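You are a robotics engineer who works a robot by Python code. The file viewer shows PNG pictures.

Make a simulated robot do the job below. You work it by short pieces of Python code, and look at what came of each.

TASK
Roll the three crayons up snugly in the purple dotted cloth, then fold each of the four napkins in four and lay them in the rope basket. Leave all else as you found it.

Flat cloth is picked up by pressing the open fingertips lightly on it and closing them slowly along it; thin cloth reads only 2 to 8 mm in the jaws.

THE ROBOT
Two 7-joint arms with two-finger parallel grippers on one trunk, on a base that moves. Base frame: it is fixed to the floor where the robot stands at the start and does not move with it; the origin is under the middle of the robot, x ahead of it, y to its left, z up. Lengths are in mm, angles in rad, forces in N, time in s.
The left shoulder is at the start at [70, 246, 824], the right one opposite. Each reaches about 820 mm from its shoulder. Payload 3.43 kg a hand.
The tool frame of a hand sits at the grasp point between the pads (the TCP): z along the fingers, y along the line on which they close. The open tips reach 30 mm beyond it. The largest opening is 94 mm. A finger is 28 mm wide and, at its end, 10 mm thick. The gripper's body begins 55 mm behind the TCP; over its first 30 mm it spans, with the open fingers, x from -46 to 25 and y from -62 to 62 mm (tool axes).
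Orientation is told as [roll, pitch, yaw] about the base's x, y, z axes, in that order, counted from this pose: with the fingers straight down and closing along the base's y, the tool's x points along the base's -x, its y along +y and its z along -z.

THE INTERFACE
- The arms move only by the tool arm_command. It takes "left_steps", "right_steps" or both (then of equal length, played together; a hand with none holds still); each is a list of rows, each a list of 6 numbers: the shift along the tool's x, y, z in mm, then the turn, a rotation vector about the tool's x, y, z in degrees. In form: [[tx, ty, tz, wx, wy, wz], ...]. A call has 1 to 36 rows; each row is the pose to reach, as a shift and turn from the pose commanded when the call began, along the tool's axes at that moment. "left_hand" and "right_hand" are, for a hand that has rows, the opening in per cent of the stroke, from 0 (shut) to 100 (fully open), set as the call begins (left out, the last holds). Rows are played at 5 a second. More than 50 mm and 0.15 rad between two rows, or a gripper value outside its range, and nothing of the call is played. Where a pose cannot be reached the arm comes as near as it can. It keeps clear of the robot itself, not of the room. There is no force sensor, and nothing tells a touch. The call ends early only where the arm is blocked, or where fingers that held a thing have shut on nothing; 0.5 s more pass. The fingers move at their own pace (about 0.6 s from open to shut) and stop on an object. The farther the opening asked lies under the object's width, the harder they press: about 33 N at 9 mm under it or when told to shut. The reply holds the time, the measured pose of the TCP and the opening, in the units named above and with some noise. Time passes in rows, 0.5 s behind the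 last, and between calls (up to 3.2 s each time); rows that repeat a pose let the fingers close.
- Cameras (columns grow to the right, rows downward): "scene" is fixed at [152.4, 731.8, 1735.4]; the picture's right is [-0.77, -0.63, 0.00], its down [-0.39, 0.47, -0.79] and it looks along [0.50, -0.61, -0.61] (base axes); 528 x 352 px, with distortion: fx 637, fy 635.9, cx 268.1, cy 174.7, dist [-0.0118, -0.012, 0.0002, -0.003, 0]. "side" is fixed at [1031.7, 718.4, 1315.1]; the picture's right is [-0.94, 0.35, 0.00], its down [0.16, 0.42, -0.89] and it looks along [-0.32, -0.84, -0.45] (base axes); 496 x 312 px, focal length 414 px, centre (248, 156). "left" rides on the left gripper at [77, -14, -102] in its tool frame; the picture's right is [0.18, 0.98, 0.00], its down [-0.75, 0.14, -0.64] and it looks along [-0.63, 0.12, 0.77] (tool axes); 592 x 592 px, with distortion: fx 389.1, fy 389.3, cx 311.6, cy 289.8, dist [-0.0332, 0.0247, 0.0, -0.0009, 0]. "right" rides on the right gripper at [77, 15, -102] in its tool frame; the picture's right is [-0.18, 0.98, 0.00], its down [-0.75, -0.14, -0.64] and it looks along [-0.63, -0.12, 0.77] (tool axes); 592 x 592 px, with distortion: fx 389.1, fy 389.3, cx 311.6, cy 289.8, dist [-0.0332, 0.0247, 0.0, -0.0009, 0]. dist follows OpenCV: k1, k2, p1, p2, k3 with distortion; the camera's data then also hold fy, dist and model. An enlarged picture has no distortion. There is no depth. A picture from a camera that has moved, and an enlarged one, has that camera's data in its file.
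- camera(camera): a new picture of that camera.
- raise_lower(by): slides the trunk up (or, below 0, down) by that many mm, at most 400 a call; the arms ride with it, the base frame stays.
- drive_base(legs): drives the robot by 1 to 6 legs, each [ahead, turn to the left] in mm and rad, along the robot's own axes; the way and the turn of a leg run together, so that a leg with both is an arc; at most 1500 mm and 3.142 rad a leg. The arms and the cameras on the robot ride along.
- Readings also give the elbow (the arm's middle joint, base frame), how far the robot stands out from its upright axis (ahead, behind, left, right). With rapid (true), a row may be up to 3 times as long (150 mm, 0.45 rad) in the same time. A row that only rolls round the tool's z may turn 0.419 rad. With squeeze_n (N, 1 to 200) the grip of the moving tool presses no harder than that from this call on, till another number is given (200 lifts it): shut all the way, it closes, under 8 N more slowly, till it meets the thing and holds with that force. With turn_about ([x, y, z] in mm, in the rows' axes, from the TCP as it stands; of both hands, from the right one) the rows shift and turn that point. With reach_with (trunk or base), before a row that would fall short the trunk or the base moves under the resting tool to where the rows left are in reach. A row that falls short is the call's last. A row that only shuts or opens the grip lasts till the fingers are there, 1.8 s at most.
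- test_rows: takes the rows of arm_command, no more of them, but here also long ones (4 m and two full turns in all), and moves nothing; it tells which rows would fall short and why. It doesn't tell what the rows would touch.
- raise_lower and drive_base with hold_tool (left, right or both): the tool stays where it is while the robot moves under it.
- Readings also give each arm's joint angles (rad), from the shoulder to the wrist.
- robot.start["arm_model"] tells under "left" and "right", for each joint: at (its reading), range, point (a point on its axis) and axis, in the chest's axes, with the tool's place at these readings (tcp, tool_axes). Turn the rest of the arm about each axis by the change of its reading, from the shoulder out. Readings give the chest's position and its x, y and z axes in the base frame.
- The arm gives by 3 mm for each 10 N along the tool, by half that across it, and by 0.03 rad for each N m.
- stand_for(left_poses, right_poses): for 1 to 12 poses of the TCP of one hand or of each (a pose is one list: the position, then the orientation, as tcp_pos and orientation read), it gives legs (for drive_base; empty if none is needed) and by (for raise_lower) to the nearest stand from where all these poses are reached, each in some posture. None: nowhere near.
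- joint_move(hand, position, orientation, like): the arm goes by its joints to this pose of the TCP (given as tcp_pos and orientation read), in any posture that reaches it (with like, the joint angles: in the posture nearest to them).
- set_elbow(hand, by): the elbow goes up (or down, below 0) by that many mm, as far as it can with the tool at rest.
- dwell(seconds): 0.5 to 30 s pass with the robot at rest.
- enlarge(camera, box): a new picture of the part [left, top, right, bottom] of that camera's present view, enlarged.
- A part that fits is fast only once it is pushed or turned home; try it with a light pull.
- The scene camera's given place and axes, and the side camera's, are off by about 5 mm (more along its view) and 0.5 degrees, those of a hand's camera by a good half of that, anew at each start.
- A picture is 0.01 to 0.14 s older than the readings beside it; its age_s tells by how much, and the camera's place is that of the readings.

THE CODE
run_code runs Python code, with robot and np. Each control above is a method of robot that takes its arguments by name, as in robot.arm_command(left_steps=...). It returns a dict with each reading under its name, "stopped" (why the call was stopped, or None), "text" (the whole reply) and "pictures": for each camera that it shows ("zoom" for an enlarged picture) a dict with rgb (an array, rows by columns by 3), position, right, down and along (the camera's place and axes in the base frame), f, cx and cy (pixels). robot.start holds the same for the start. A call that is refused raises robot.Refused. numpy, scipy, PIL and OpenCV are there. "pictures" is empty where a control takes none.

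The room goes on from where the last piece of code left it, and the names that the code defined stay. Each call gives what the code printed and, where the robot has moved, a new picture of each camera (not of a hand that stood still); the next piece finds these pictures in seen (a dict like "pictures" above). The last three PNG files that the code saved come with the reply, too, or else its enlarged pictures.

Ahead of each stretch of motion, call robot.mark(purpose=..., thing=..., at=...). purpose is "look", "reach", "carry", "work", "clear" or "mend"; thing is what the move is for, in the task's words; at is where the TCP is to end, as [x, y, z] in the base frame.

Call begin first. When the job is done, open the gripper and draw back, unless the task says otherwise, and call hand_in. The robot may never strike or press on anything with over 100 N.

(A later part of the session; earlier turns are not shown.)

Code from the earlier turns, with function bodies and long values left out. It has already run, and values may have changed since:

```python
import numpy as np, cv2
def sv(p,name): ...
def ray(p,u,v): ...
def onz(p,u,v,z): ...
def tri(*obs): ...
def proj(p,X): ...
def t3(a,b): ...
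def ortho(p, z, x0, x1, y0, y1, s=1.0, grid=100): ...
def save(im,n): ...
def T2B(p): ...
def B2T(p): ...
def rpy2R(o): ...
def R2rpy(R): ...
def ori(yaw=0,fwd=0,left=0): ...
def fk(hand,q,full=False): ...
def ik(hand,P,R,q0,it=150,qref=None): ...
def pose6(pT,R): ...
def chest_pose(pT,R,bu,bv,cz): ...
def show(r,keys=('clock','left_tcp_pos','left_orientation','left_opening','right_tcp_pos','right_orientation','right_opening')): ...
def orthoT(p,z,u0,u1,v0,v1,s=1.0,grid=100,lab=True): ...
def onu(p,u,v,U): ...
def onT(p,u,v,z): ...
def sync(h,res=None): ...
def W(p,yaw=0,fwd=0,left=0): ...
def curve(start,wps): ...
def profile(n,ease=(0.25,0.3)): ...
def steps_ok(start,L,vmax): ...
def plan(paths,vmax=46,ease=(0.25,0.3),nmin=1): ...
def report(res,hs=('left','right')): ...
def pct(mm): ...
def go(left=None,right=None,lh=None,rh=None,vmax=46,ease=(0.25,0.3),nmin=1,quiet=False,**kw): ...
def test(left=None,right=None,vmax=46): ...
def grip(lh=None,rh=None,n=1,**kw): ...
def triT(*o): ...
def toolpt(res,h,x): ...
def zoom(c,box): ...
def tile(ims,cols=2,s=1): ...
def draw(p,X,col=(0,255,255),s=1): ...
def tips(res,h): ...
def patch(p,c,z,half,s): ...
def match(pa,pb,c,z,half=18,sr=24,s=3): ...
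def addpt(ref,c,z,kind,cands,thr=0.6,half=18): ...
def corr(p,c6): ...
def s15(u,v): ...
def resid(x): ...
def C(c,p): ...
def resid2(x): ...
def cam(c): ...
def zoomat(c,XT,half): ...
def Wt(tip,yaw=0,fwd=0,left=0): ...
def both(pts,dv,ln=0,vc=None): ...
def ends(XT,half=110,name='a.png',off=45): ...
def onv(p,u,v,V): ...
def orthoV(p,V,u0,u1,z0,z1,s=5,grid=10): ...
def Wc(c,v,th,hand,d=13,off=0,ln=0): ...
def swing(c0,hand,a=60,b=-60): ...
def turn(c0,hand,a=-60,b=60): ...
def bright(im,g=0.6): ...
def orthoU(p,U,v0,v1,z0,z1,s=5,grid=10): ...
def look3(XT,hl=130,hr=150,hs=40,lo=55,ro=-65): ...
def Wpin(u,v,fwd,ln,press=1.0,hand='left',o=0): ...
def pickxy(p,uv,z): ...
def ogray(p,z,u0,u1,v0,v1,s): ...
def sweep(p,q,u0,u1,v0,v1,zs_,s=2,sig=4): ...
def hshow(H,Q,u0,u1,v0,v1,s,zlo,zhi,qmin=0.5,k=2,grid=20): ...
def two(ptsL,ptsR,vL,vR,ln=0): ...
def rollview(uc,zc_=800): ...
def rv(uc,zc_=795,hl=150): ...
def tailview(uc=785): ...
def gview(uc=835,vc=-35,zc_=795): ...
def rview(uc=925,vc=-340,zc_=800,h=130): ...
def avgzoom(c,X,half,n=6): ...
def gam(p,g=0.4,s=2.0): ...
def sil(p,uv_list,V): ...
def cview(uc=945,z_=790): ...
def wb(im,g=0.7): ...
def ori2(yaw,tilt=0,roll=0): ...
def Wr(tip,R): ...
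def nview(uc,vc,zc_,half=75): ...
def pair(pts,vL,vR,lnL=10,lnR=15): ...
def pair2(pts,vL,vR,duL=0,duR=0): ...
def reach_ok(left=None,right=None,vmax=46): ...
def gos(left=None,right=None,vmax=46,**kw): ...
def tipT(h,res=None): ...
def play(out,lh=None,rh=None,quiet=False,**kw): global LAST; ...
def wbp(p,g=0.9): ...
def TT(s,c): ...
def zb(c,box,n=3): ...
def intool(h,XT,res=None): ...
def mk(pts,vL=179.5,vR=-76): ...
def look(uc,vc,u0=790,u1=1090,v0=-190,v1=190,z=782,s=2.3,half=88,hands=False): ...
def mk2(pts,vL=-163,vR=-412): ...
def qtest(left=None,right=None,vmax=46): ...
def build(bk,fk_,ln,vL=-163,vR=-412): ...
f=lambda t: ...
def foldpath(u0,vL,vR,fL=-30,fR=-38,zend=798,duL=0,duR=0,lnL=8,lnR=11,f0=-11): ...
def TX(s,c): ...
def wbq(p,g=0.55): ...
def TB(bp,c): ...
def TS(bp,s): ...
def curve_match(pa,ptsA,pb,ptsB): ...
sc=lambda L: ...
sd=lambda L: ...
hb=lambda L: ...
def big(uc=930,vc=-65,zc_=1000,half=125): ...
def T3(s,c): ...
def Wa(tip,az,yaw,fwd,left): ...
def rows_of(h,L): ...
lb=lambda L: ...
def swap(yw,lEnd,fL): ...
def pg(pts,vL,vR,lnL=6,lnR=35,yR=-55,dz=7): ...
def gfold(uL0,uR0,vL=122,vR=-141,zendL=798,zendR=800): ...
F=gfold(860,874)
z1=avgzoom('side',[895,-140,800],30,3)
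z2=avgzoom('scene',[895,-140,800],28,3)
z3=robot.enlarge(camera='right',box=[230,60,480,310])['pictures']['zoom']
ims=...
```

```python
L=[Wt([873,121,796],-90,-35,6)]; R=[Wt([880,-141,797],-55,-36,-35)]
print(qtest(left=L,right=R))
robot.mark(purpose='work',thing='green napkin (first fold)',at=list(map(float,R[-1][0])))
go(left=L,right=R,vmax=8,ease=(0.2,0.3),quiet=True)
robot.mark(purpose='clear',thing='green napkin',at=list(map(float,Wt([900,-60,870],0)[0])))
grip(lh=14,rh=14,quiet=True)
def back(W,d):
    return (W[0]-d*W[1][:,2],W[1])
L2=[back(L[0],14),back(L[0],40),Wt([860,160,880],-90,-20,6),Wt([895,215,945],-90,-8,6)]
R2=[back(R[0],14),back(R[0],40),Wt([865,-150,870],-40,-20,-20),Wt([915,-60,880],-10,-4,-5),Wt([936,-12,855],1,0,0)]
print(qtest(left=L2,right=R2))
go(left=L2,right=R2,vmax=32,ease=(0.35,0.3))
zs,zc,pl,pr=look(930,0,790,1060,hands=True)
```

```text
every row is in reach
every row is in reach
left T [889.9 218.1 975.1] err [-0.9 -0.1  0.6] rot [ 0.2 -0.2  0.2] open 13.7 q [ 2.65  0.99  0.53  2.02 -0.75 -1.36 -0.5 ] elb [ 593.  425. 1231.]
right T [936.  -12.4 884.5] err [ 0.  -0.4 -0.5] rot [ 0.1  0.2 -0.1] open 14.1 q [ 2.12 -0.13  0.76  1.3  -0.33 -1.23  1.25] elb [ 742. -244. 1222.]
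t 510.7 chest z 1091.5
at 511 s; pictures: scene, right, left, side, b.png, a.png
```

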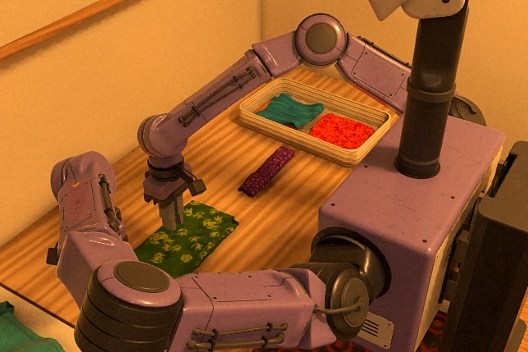

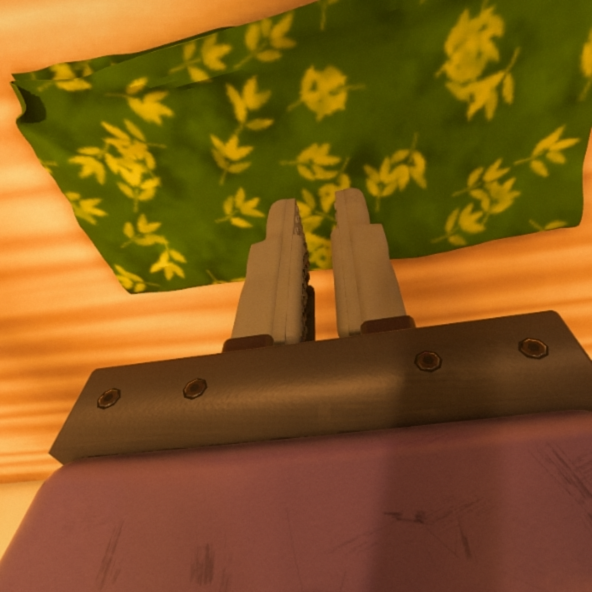

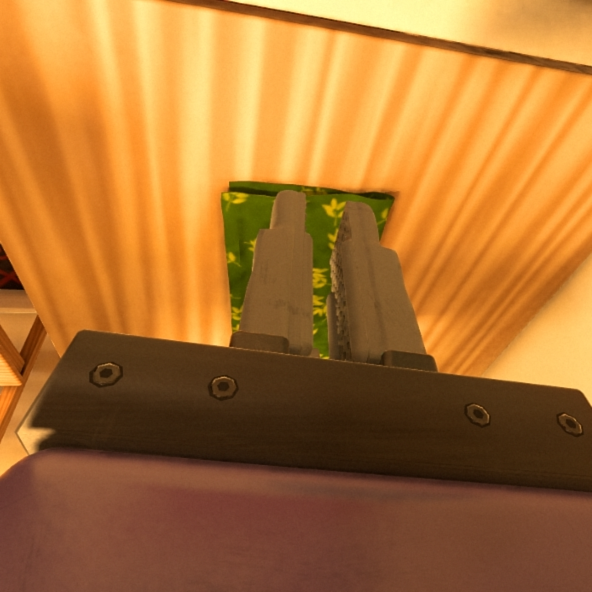

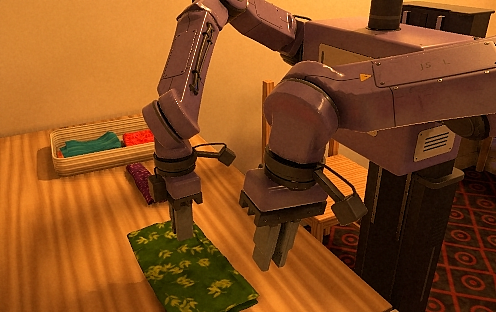

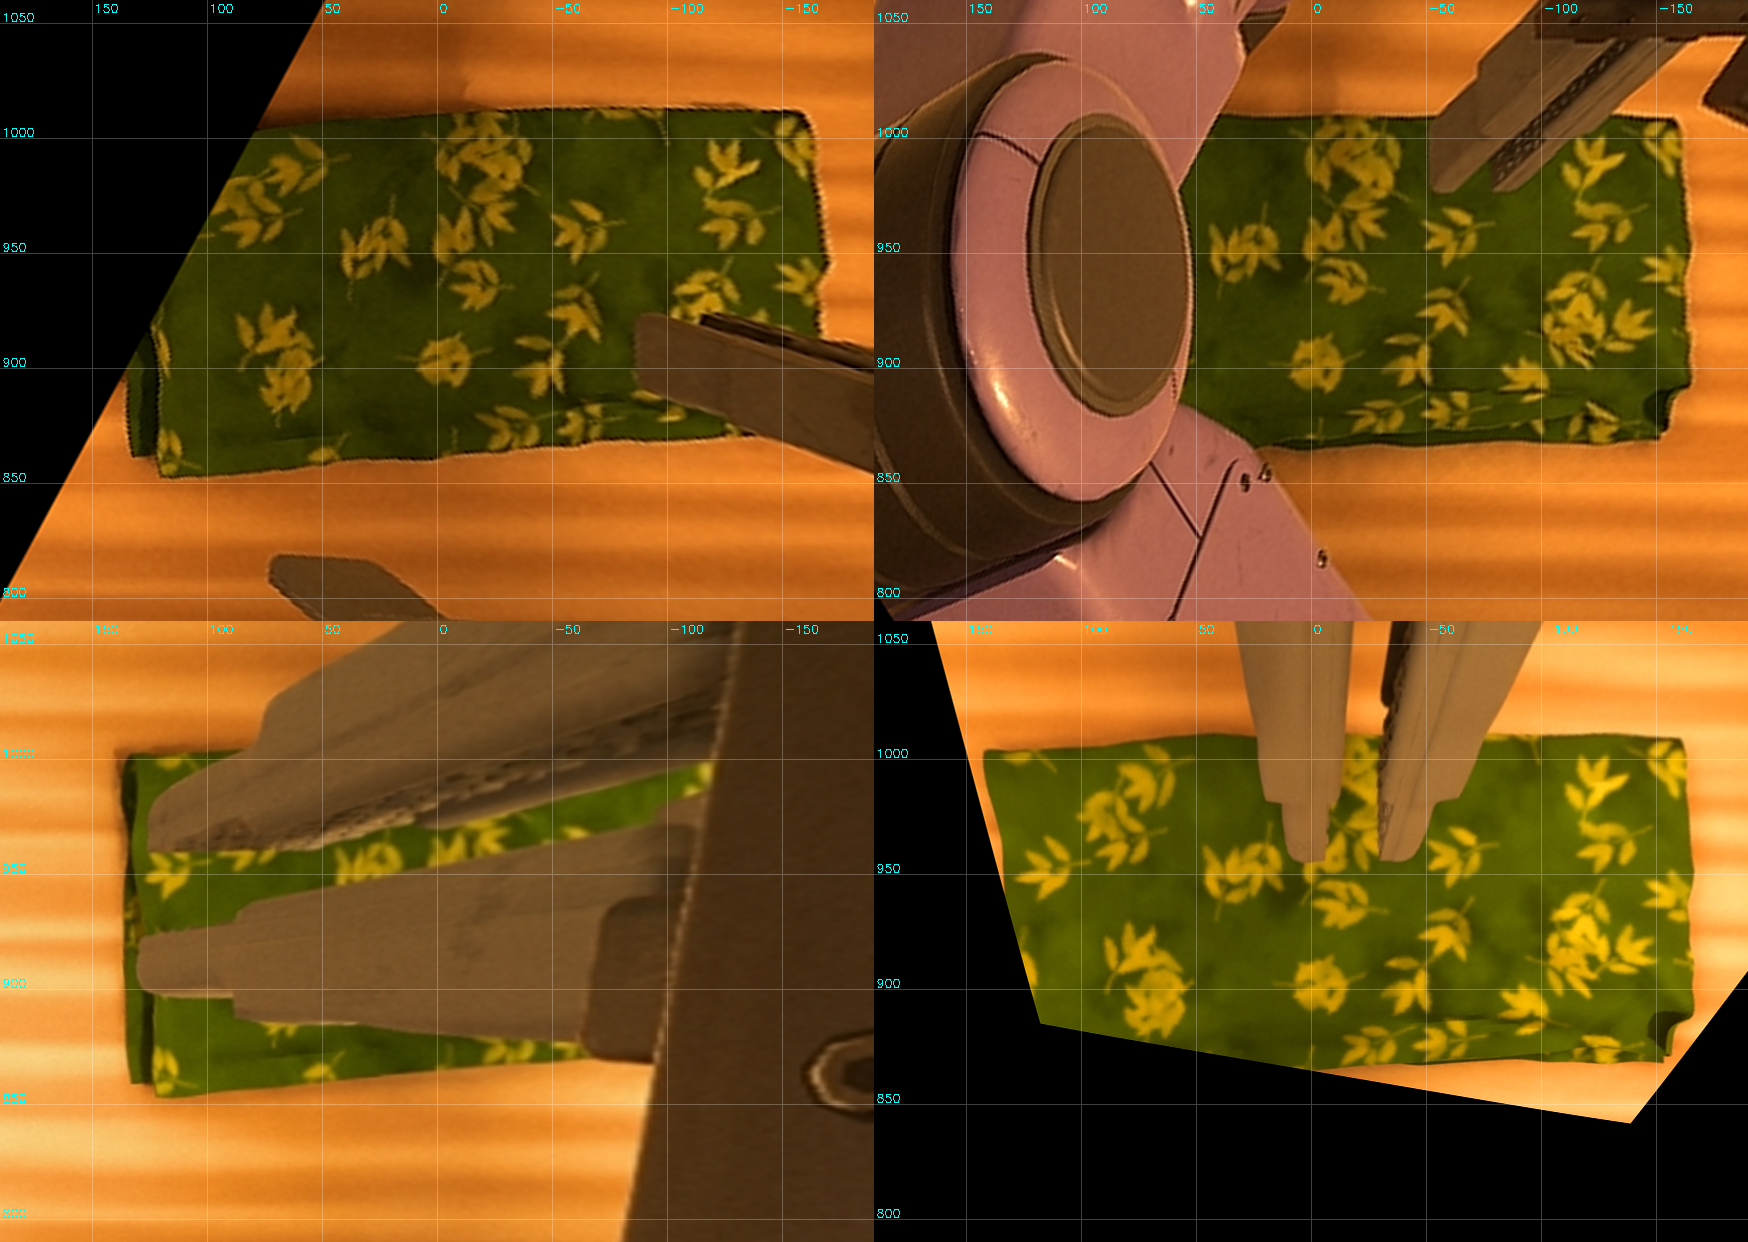

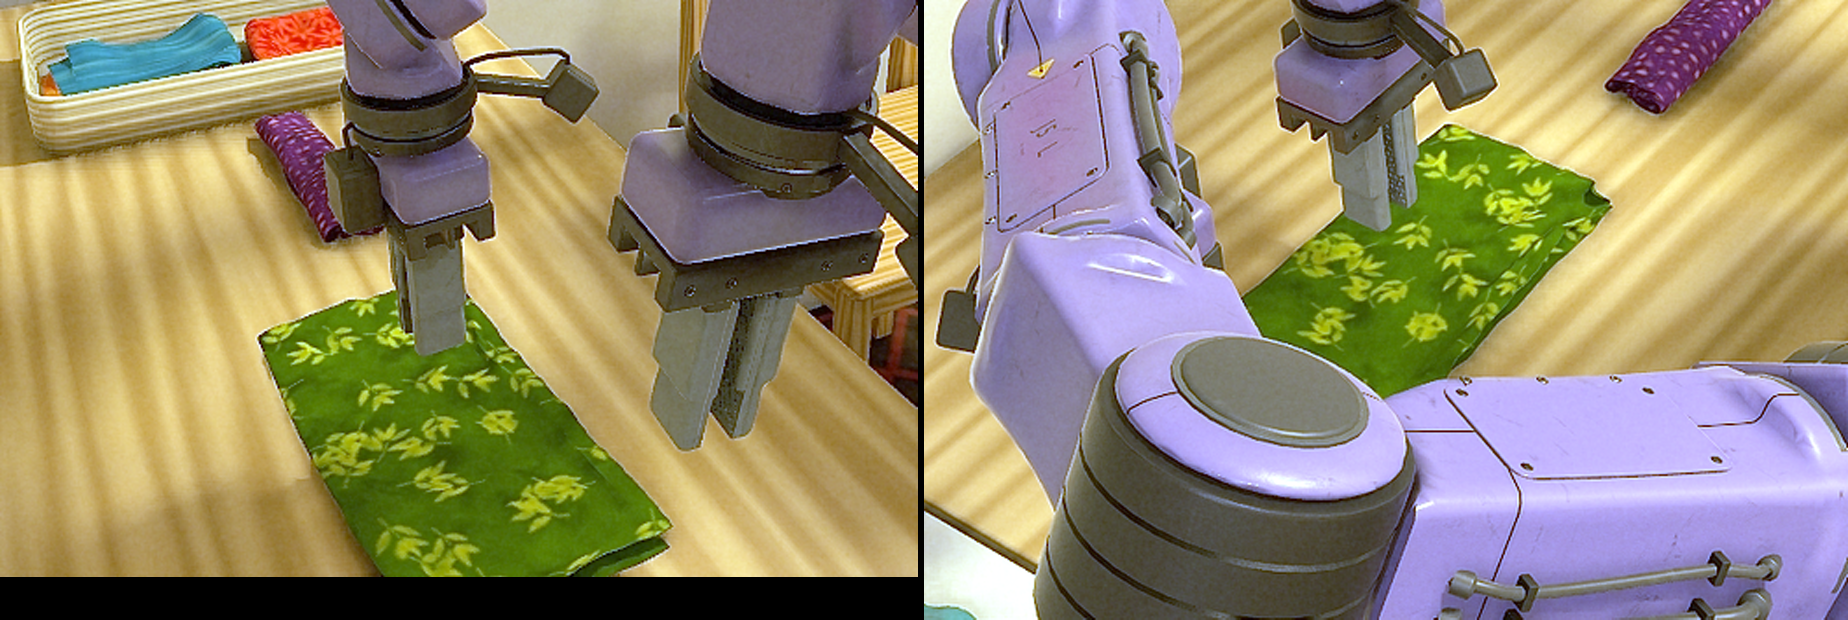

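```python
uc,vc,yw=935,-12,2
robot.mark(purpose='reach',thing='green napkin (middle of the strip)',at=list(map(float,Wt([uc,vc,778.6],yw)[0])))
go(right=[Wt([uc,vc,805],yw),Wt([uc,vc,778.6],yw)],rh=62,vmax=22,ease=(0.25,0.55))
grip(rh=0,squeeze_n=7)
zs,zc,pl,pr=look(930,0,790,1060,hands=True)
```

```text
right T [935.5 -12.7 811.4] err [ 0.5 -0.7  2.8] rot [-0.   0.1 -0.2] open 62.3 q [ 1.97 -0.18  0.7   1.25 -0.43 -1.1   1.22] elb [ 756. -232. 1181.]
t 512.4 chest z 1091.8
right T [935.2 -12.1 811.4] err [ 0.2 -0.1  2.8] rot [ 0.1 -0.3 -0.3] open 12.2 q [ 1.97 -0.17  0.71  1.26 -0.45 -1.09  1.23] elb [ 757. -233. 1181.]
t 516.8 chest z 1091.6
at 517 s; pictures: scene, right, side, b.png, a.png
```

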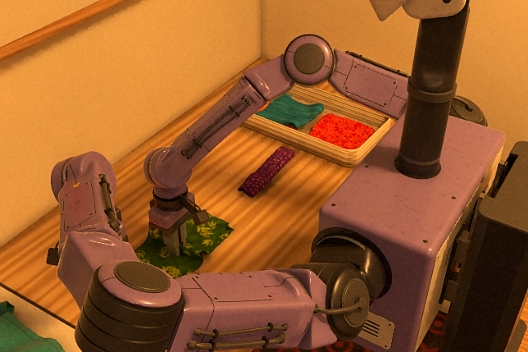

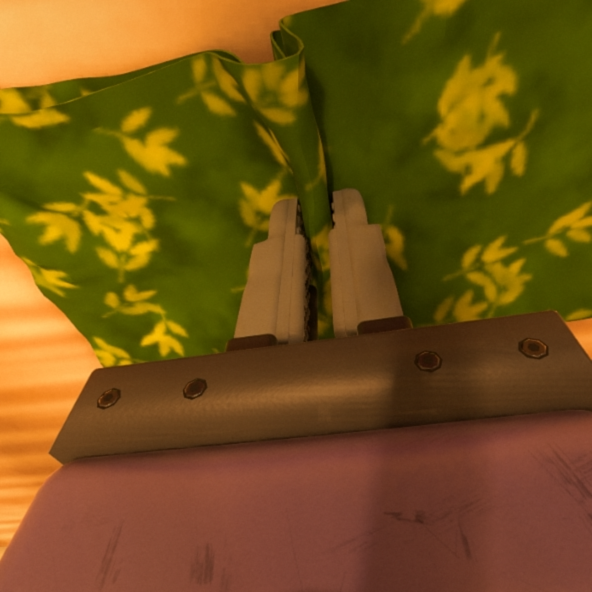

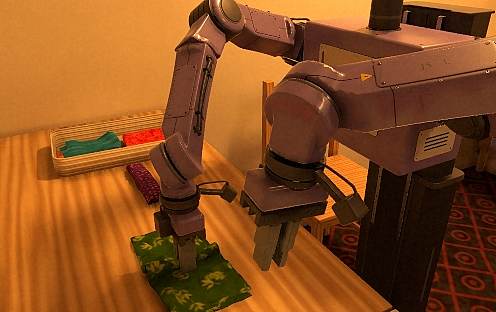

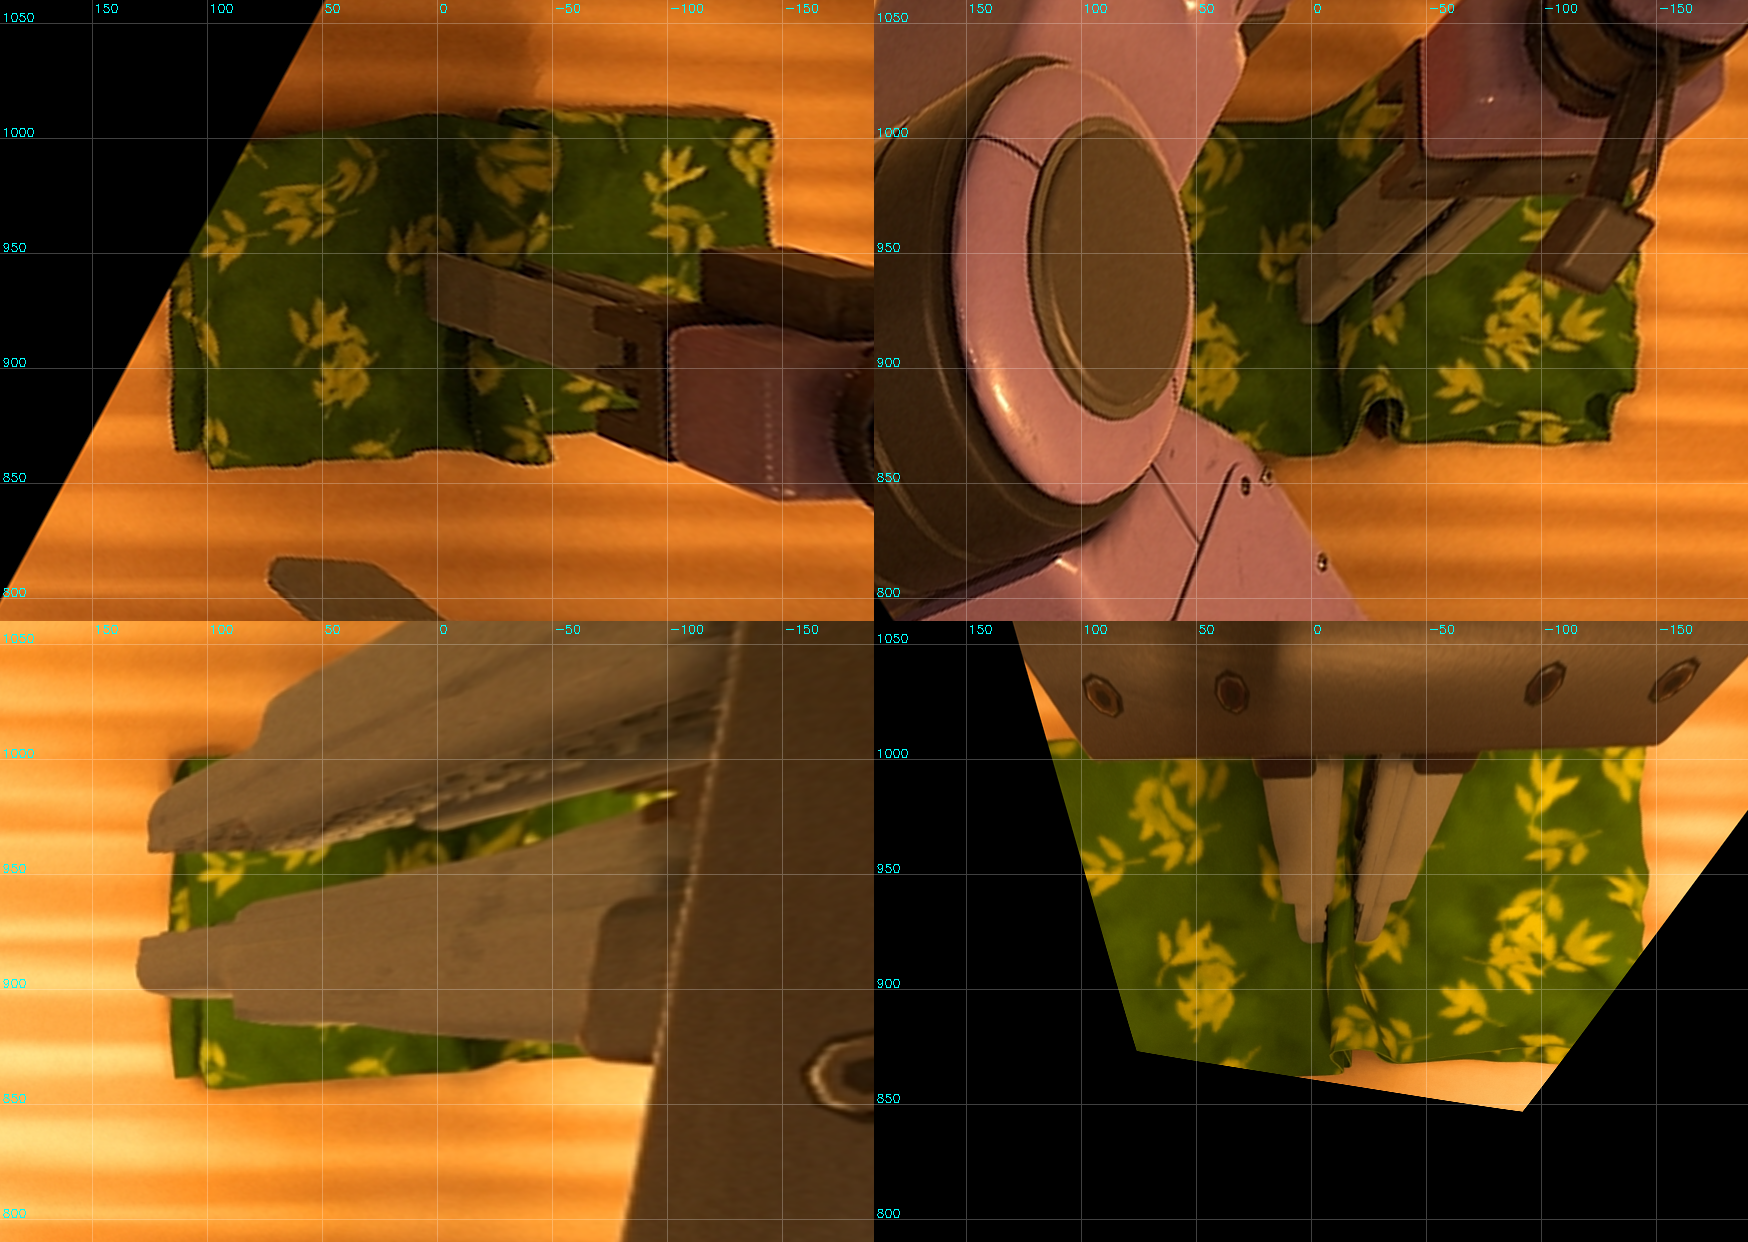

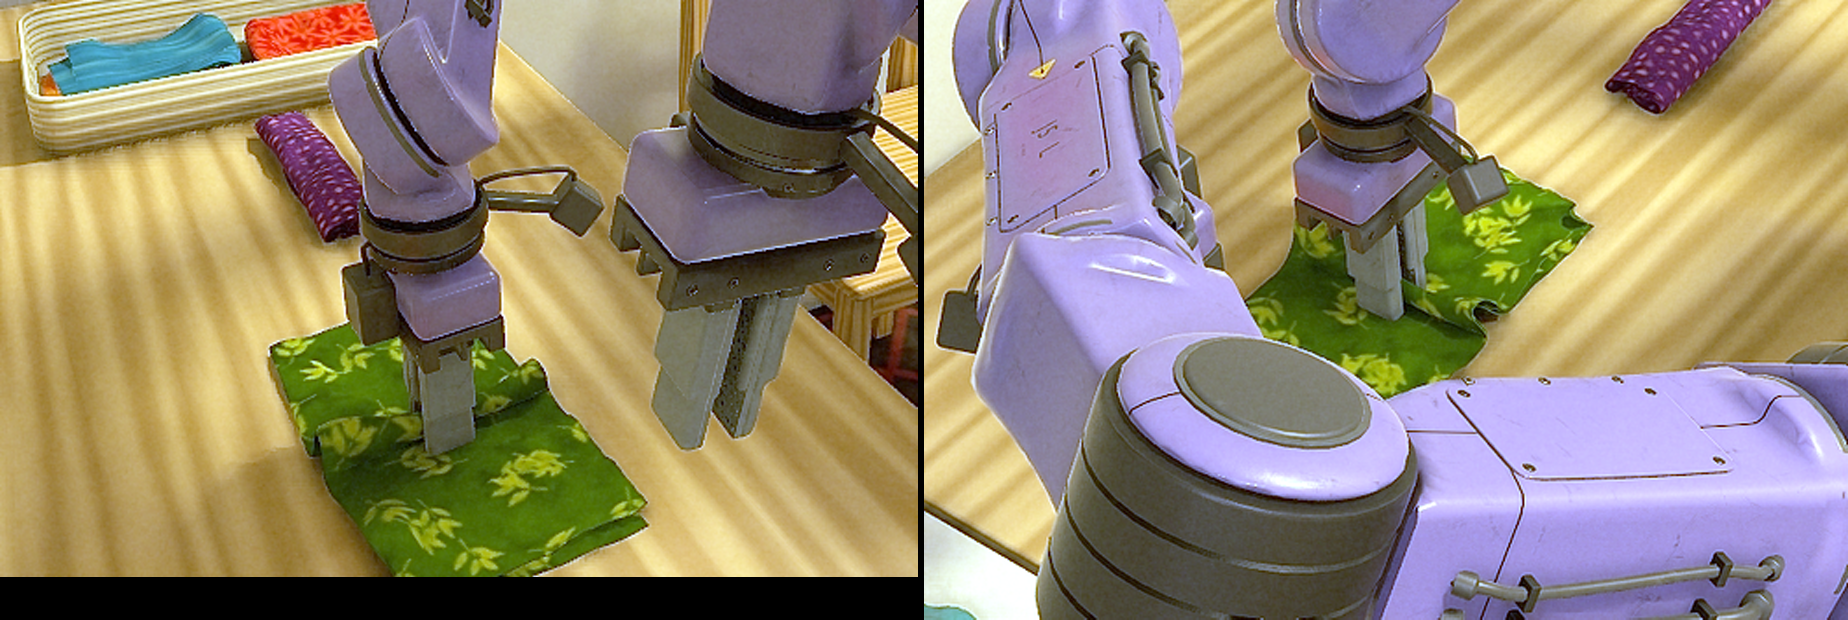

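```python
grip(rh=0,n=2,squeeze_n=20)
Rr=[Wt([uc,vc,850],2),Wt([905,-25,930],2),Wt([882,-110,972],1,0,-4),Wt([848,-280,965],-1,0,-13),Wt([836,-385,948],-2,0,-20)]
print(qtest(right=Rr))
robot.mark(purpose='carry',thing='green napkin',at=list(map(float,Wt([838,-625,820],-2,0,-31)[0])))
go(right=Rr,vmax=28,ease=(0.25,0.35))
zs=avgzoom('side',[840,-480,850],75,2); zc=avgzoom('scene',[840,-480,850],85,2)
save(tile([cv2.resize(wb(zs['rgb'],0.75),None,fx=1.85,fy=1.85,interpolation=cv2.INTER_CUBIC),cv2.resize(wb(zc['rgb'],0.75),None,fx=1.75,fy=1.75,interpolation=cv2.INTER_CUBIC)],2),'a.png')
```

```text
right T [935.4 -12.1 811.4] err [ 0.4 -0.1  2.8] rot [ 0.  -0.2  0.1] open 10.3 q [ 1.97 -0.18  0.71  1.26 -0.45 -1.1   1.23] elb [ 757. -233. 1180.]
t 517.7 chest z 1091.6
every row is in reach
right T [ 836.  -395.9  975.1] err [-0.  -0.6 -1.1] rot [-0.2  0.1 -0. ] open 2.7 q [ 2.7   1.48  0.58  2.   -0.56 -1.82  1.09] elb [ 528. -589. 1119.]
t 524.2 chest z 1091.7
at 524 s; pictures: scene, right, side, a.png
```

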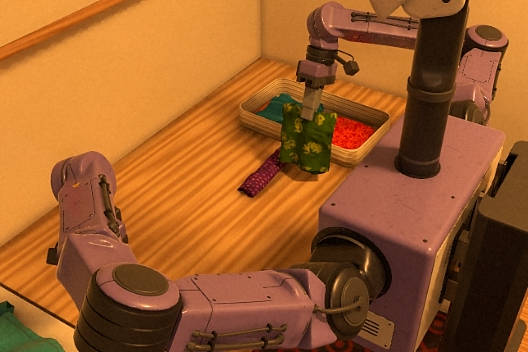

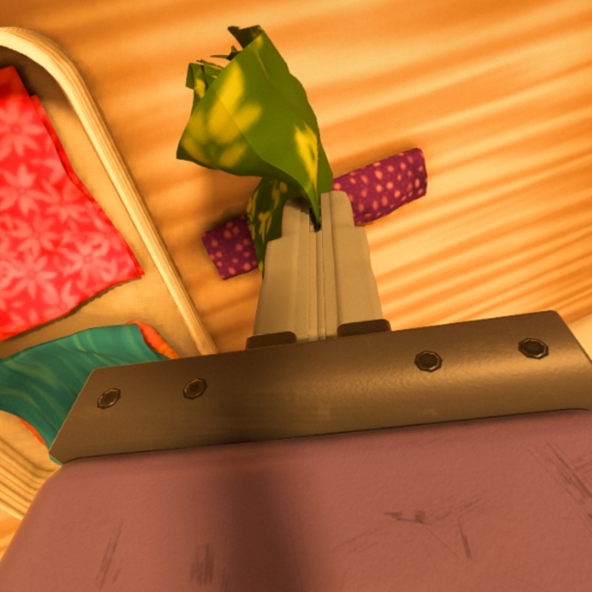

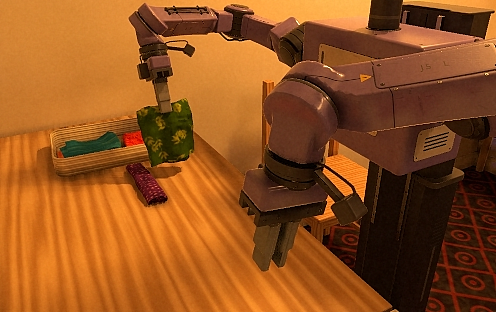

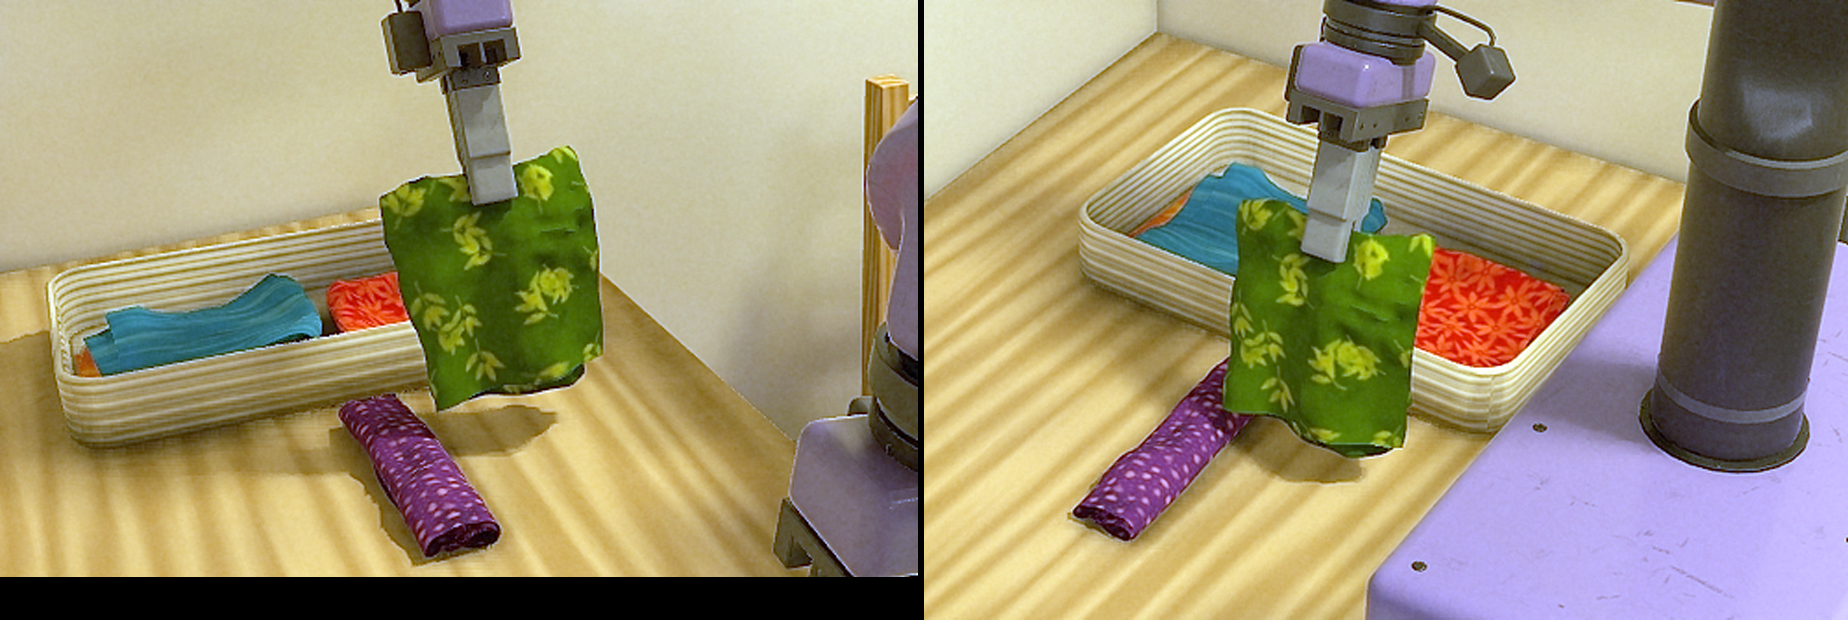

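```python
U=837
P=[(-425,932,-22),(-478,907,-25),(-522,883,-27),(-568,859,-29),(-602,840,-30),(-618,828,-31)]
Rr=[Wt([U,v,z],-2,0,l) for v,z,l in P]
print(qtest(right=Rr))
go(right=Rr,vmax=20,ease=(0.2,0.35))
zs=avgzoom('side',[840,-560,820],55,2); zc=avgzoom('scene',[840,-560,820],60,2)
save(tile([cv2.resize(wb(zs['rgb'],0.75),None,fx=1.85,fy=1.85,interpolation=cv2.INTER_CUBIC),cv2.resize(wb(zc['rgb'],0.75),None,fx=1.75,fy=1.75,interpolation=cv2.INTER_CUBIC)],2),'a.png')
```

```text
every row is in reach
right T [ 836.7 -634.2  851.9] err [-0.3 -0.8 -1.8] rot [ 0.1  0.2 -0.2] open 2.7 q [ 2.35  1.38  0.35  1.13 -0.19 -1.78  0.08] elb [ 554. -584. 1118.]
t 528.6 chest z 1091.7
at 529 s; pictures: scene, right, side, a.png
```

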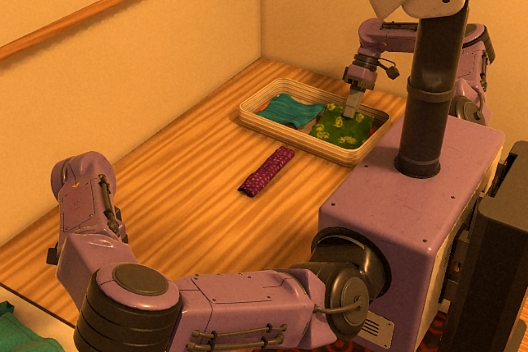

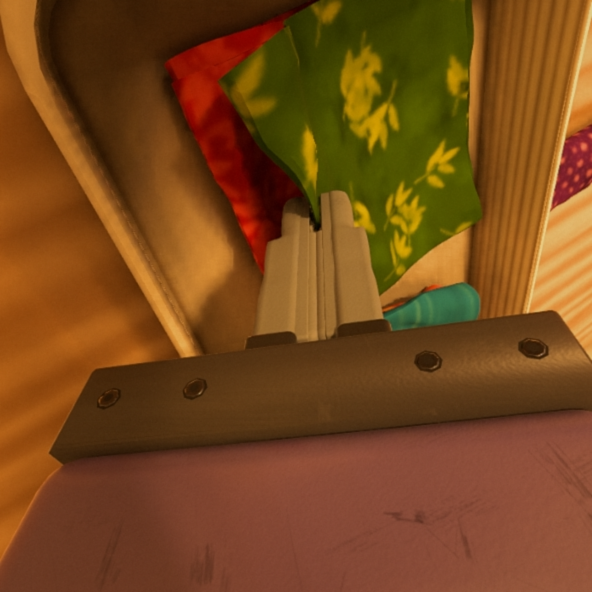

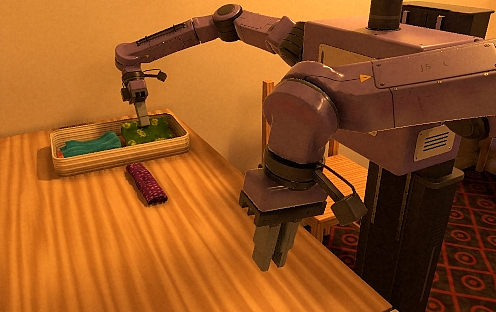

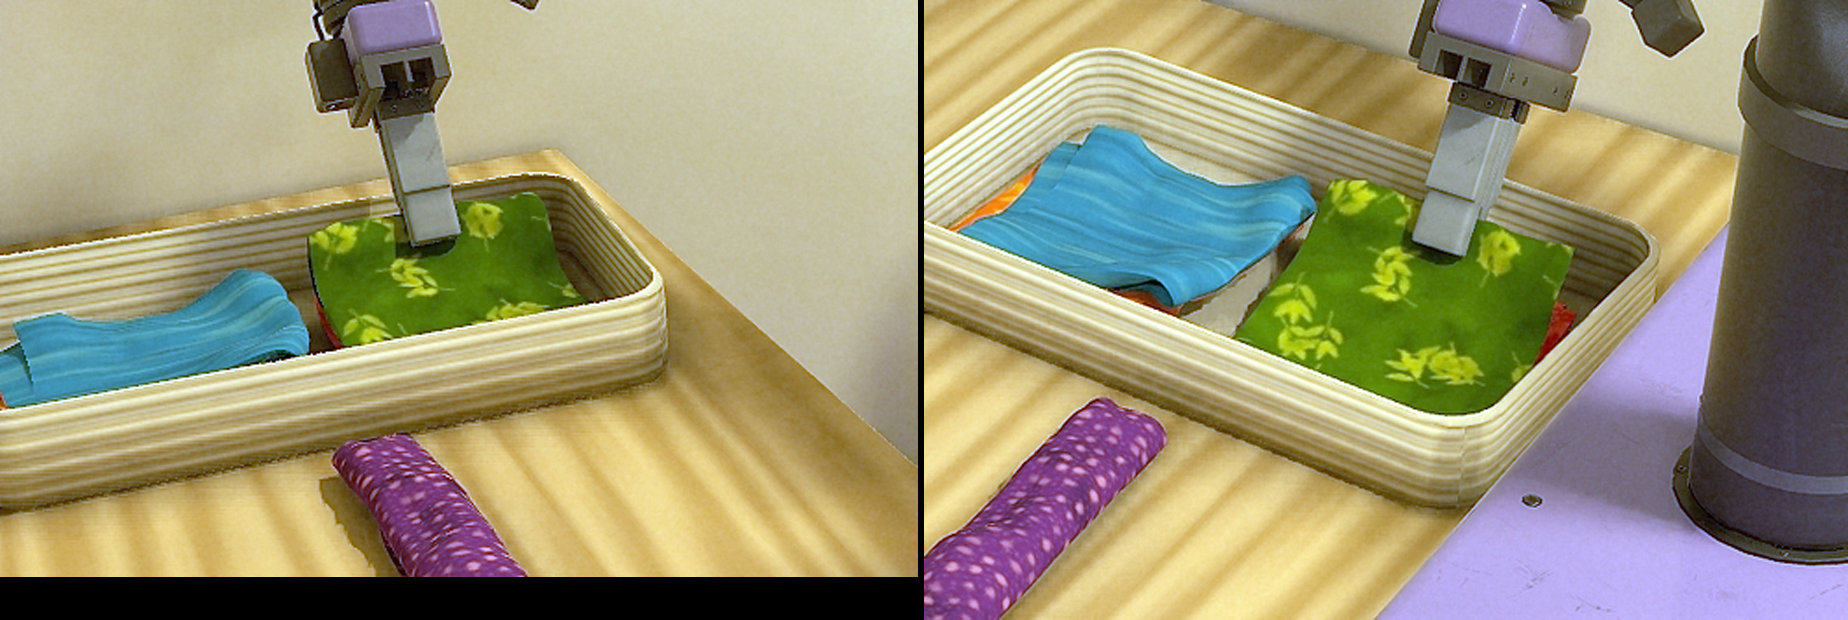

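```python
W=Wt([U,-629,816],-2,0,-31)
go(right=[W],vmax=9,ease=(0.2,0.3))
robot.mark(purpose='clear',thing='green napkin',at=list(map(float,Wt([835,-590,950],-2,0,-18)[0])))
grip(rh=14,quiet=True)
Rr=[back(W,16),back(W,45),Wt([U,-650,895],-2,0,-28),Wt([835,-590,950],-2,0,-18)]
print(qtest(right=Rr))
go(right=Rr,vmax=28,ease=(0.4,0.3))
zs=avgzoom('side',[900,-560,810],55,3); zc=avgzoom('scene',[900,-560,810],65,3)
save(tile([cv2.resize(wb(zs['rgb'],0.75),None,fx=1.85,fy=1.85,interpolation=cv2.INTER_CUBIC),cv2.resize(wb(zc['rgb'],0.75),None,fx=1.75,fy=1.75,interpolation=cv2.INTER_CUBIC)],2),'a.png')
pr=cam('right')
save(tile([orthoT(p,803,720,1120,-710,-440,2.2,50) for p in (zc,pr)],2),'b.png')
```

```text
right T [ 836.9 -645.   840.2] err [-0.1 -0.5 -1.5] rot [ 0.1  0.2 -0.2] open 2.7 q [ 2.23  1.33  0.36  1.05 -0.11 -1.75 -0.  ] elb [ 568. -580. 1119.]
t 529.6 chest z 1091.7
every row is in reach
right T [ 834.8 -600.6  976.7] err [-0.2 -1.3 -1.8] rot [ 0.1  0.2 -0.2] open 13.7 q [ 2.64  1.6   0.7   1.47 -0.47 -2.26  0.81] elb [ 513. -591. 1091.]
t 532.6 chest z 1091.4
at 533 s; pictures: scene, right, side, a.png, b.png
```

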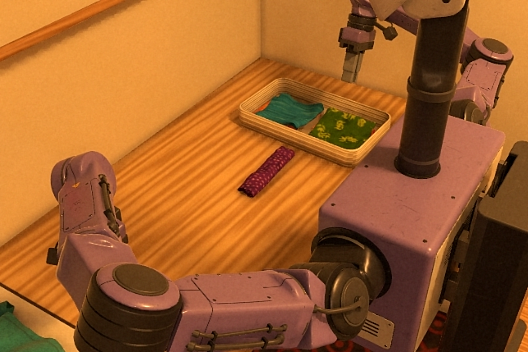

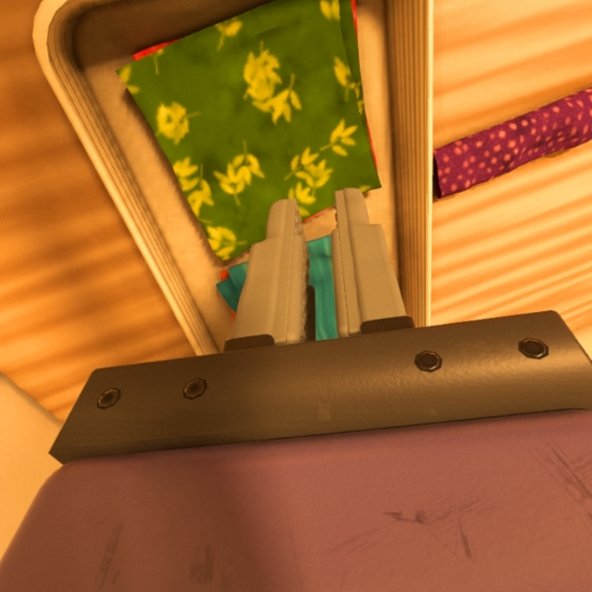

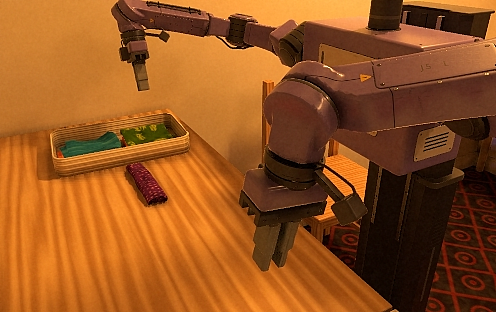

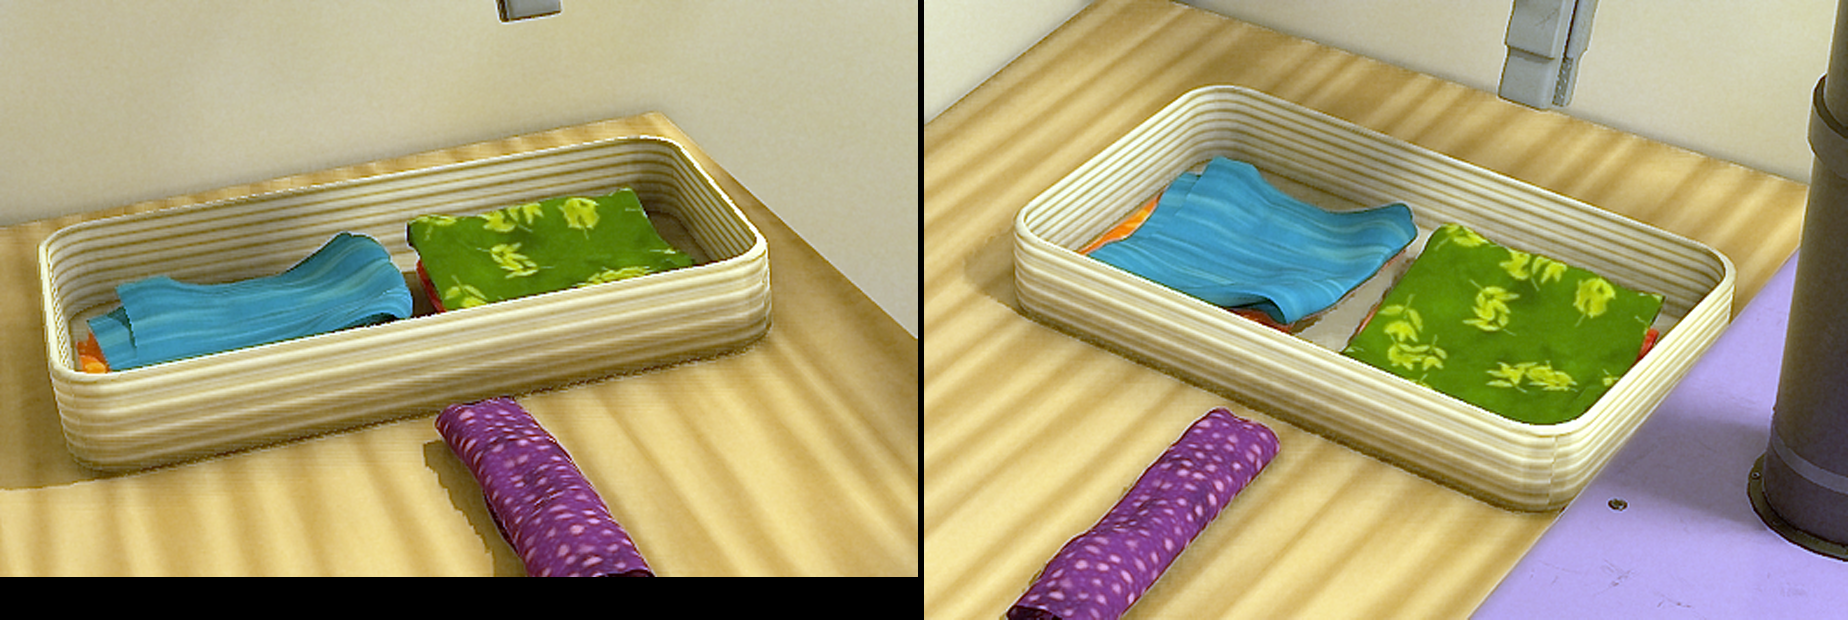

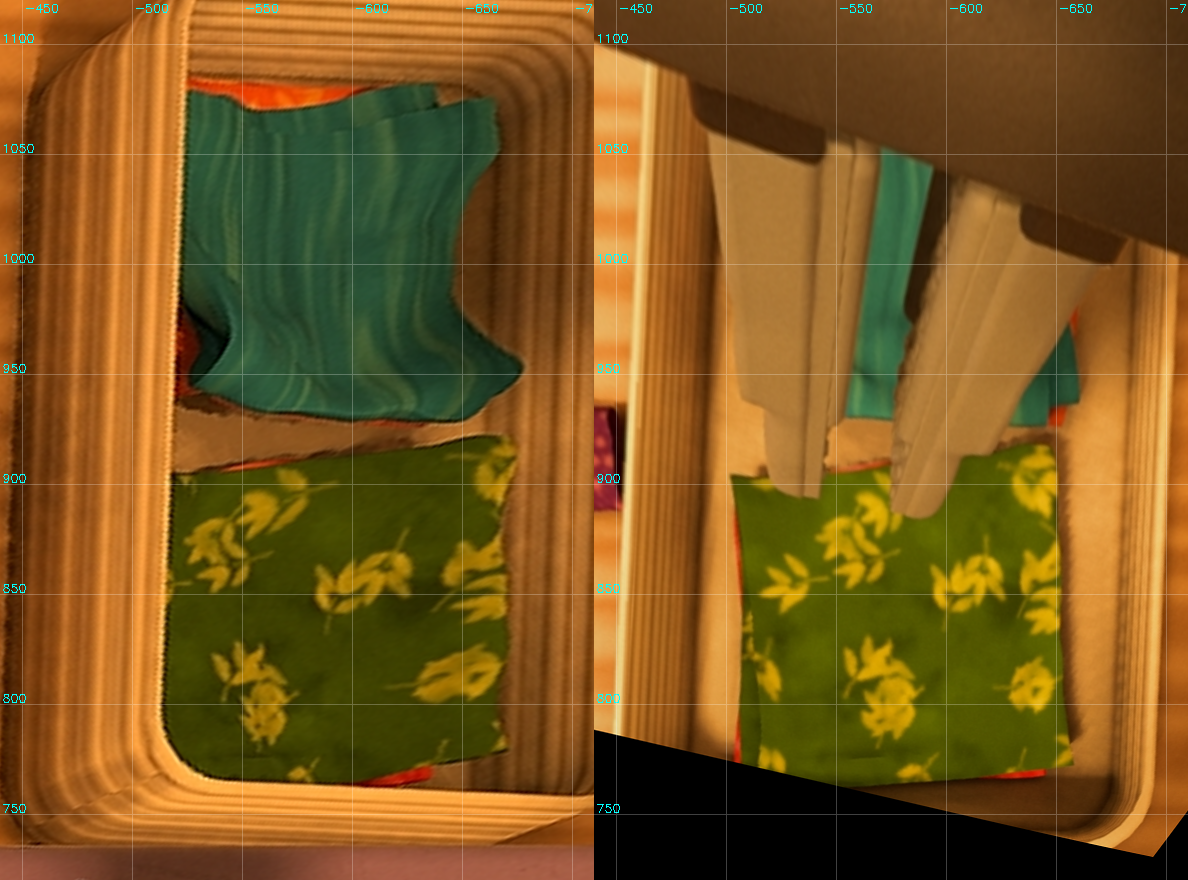

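```python
L=[Wt([850,250,990],-90,-8,6)]; Rr=[Wt([800,-570,1000],-2,0,-18)]
t=qtest(left=L,right=Rr); print(t)
if 'every row is in reach' in t:
    robot.mark(purpose='clear',thing='hands, job done',at=list(map(float,Rr[0][0])))
    go(left=L,right=Rr,lh=94,rh=94,vmax=22,ease=(0.3,0.3))
ps=cam('scene'); pd=cam('side')
st=robot.start['pictures']
ims=[cv2.resize(wb(x,0.75),(880,int(880*x.shape[0]/x.shape[1])),interpolation=cv2.INTER_CUBIC) for x in (st['scene']['rgb'],ps['rgb'],st['side']['rgb'],pd['rgb'])]
save(tile(ims,2),'a.png')
z1=avgzoom('side',[918,-330,795],32,4); z2=avgzoom('scene',[918,-345,795],42,4)
save(tile([cv2.resize(wb(z['rgb'],0.7),(880,int(880*z['rgb'].shape[0]/z['rgb'].shape[1])),interpolation=cv2.INTER_CUBIC) for z in (z1,z2)],2),'b.png')
```

```text
every row is in reach
left T [ 845.3  252.6 1019.9] err [-0.5 -0.5  0.4] rot [ 0.2 -0.2  0.1] open 93.9 q [ 2.76  1.31  0.66  2.12 -0.68 -1.78 -0.32] elb [ 546.  466. 1169.]
right T [ 800.1 -580.7 1026.5] err [ 0.1 -1.4 -2. ] rot [ 0.2  0.2 -0.2] open 93.9 q [ 2.66  1.7   0.92  1.62 -0.21 -2.66  1.24] elb [ 497. -592. 1071.]
t 534.1 chest z 1091.0
at 534 s; pictures: scene, right, left, side, a.png, b.png
```

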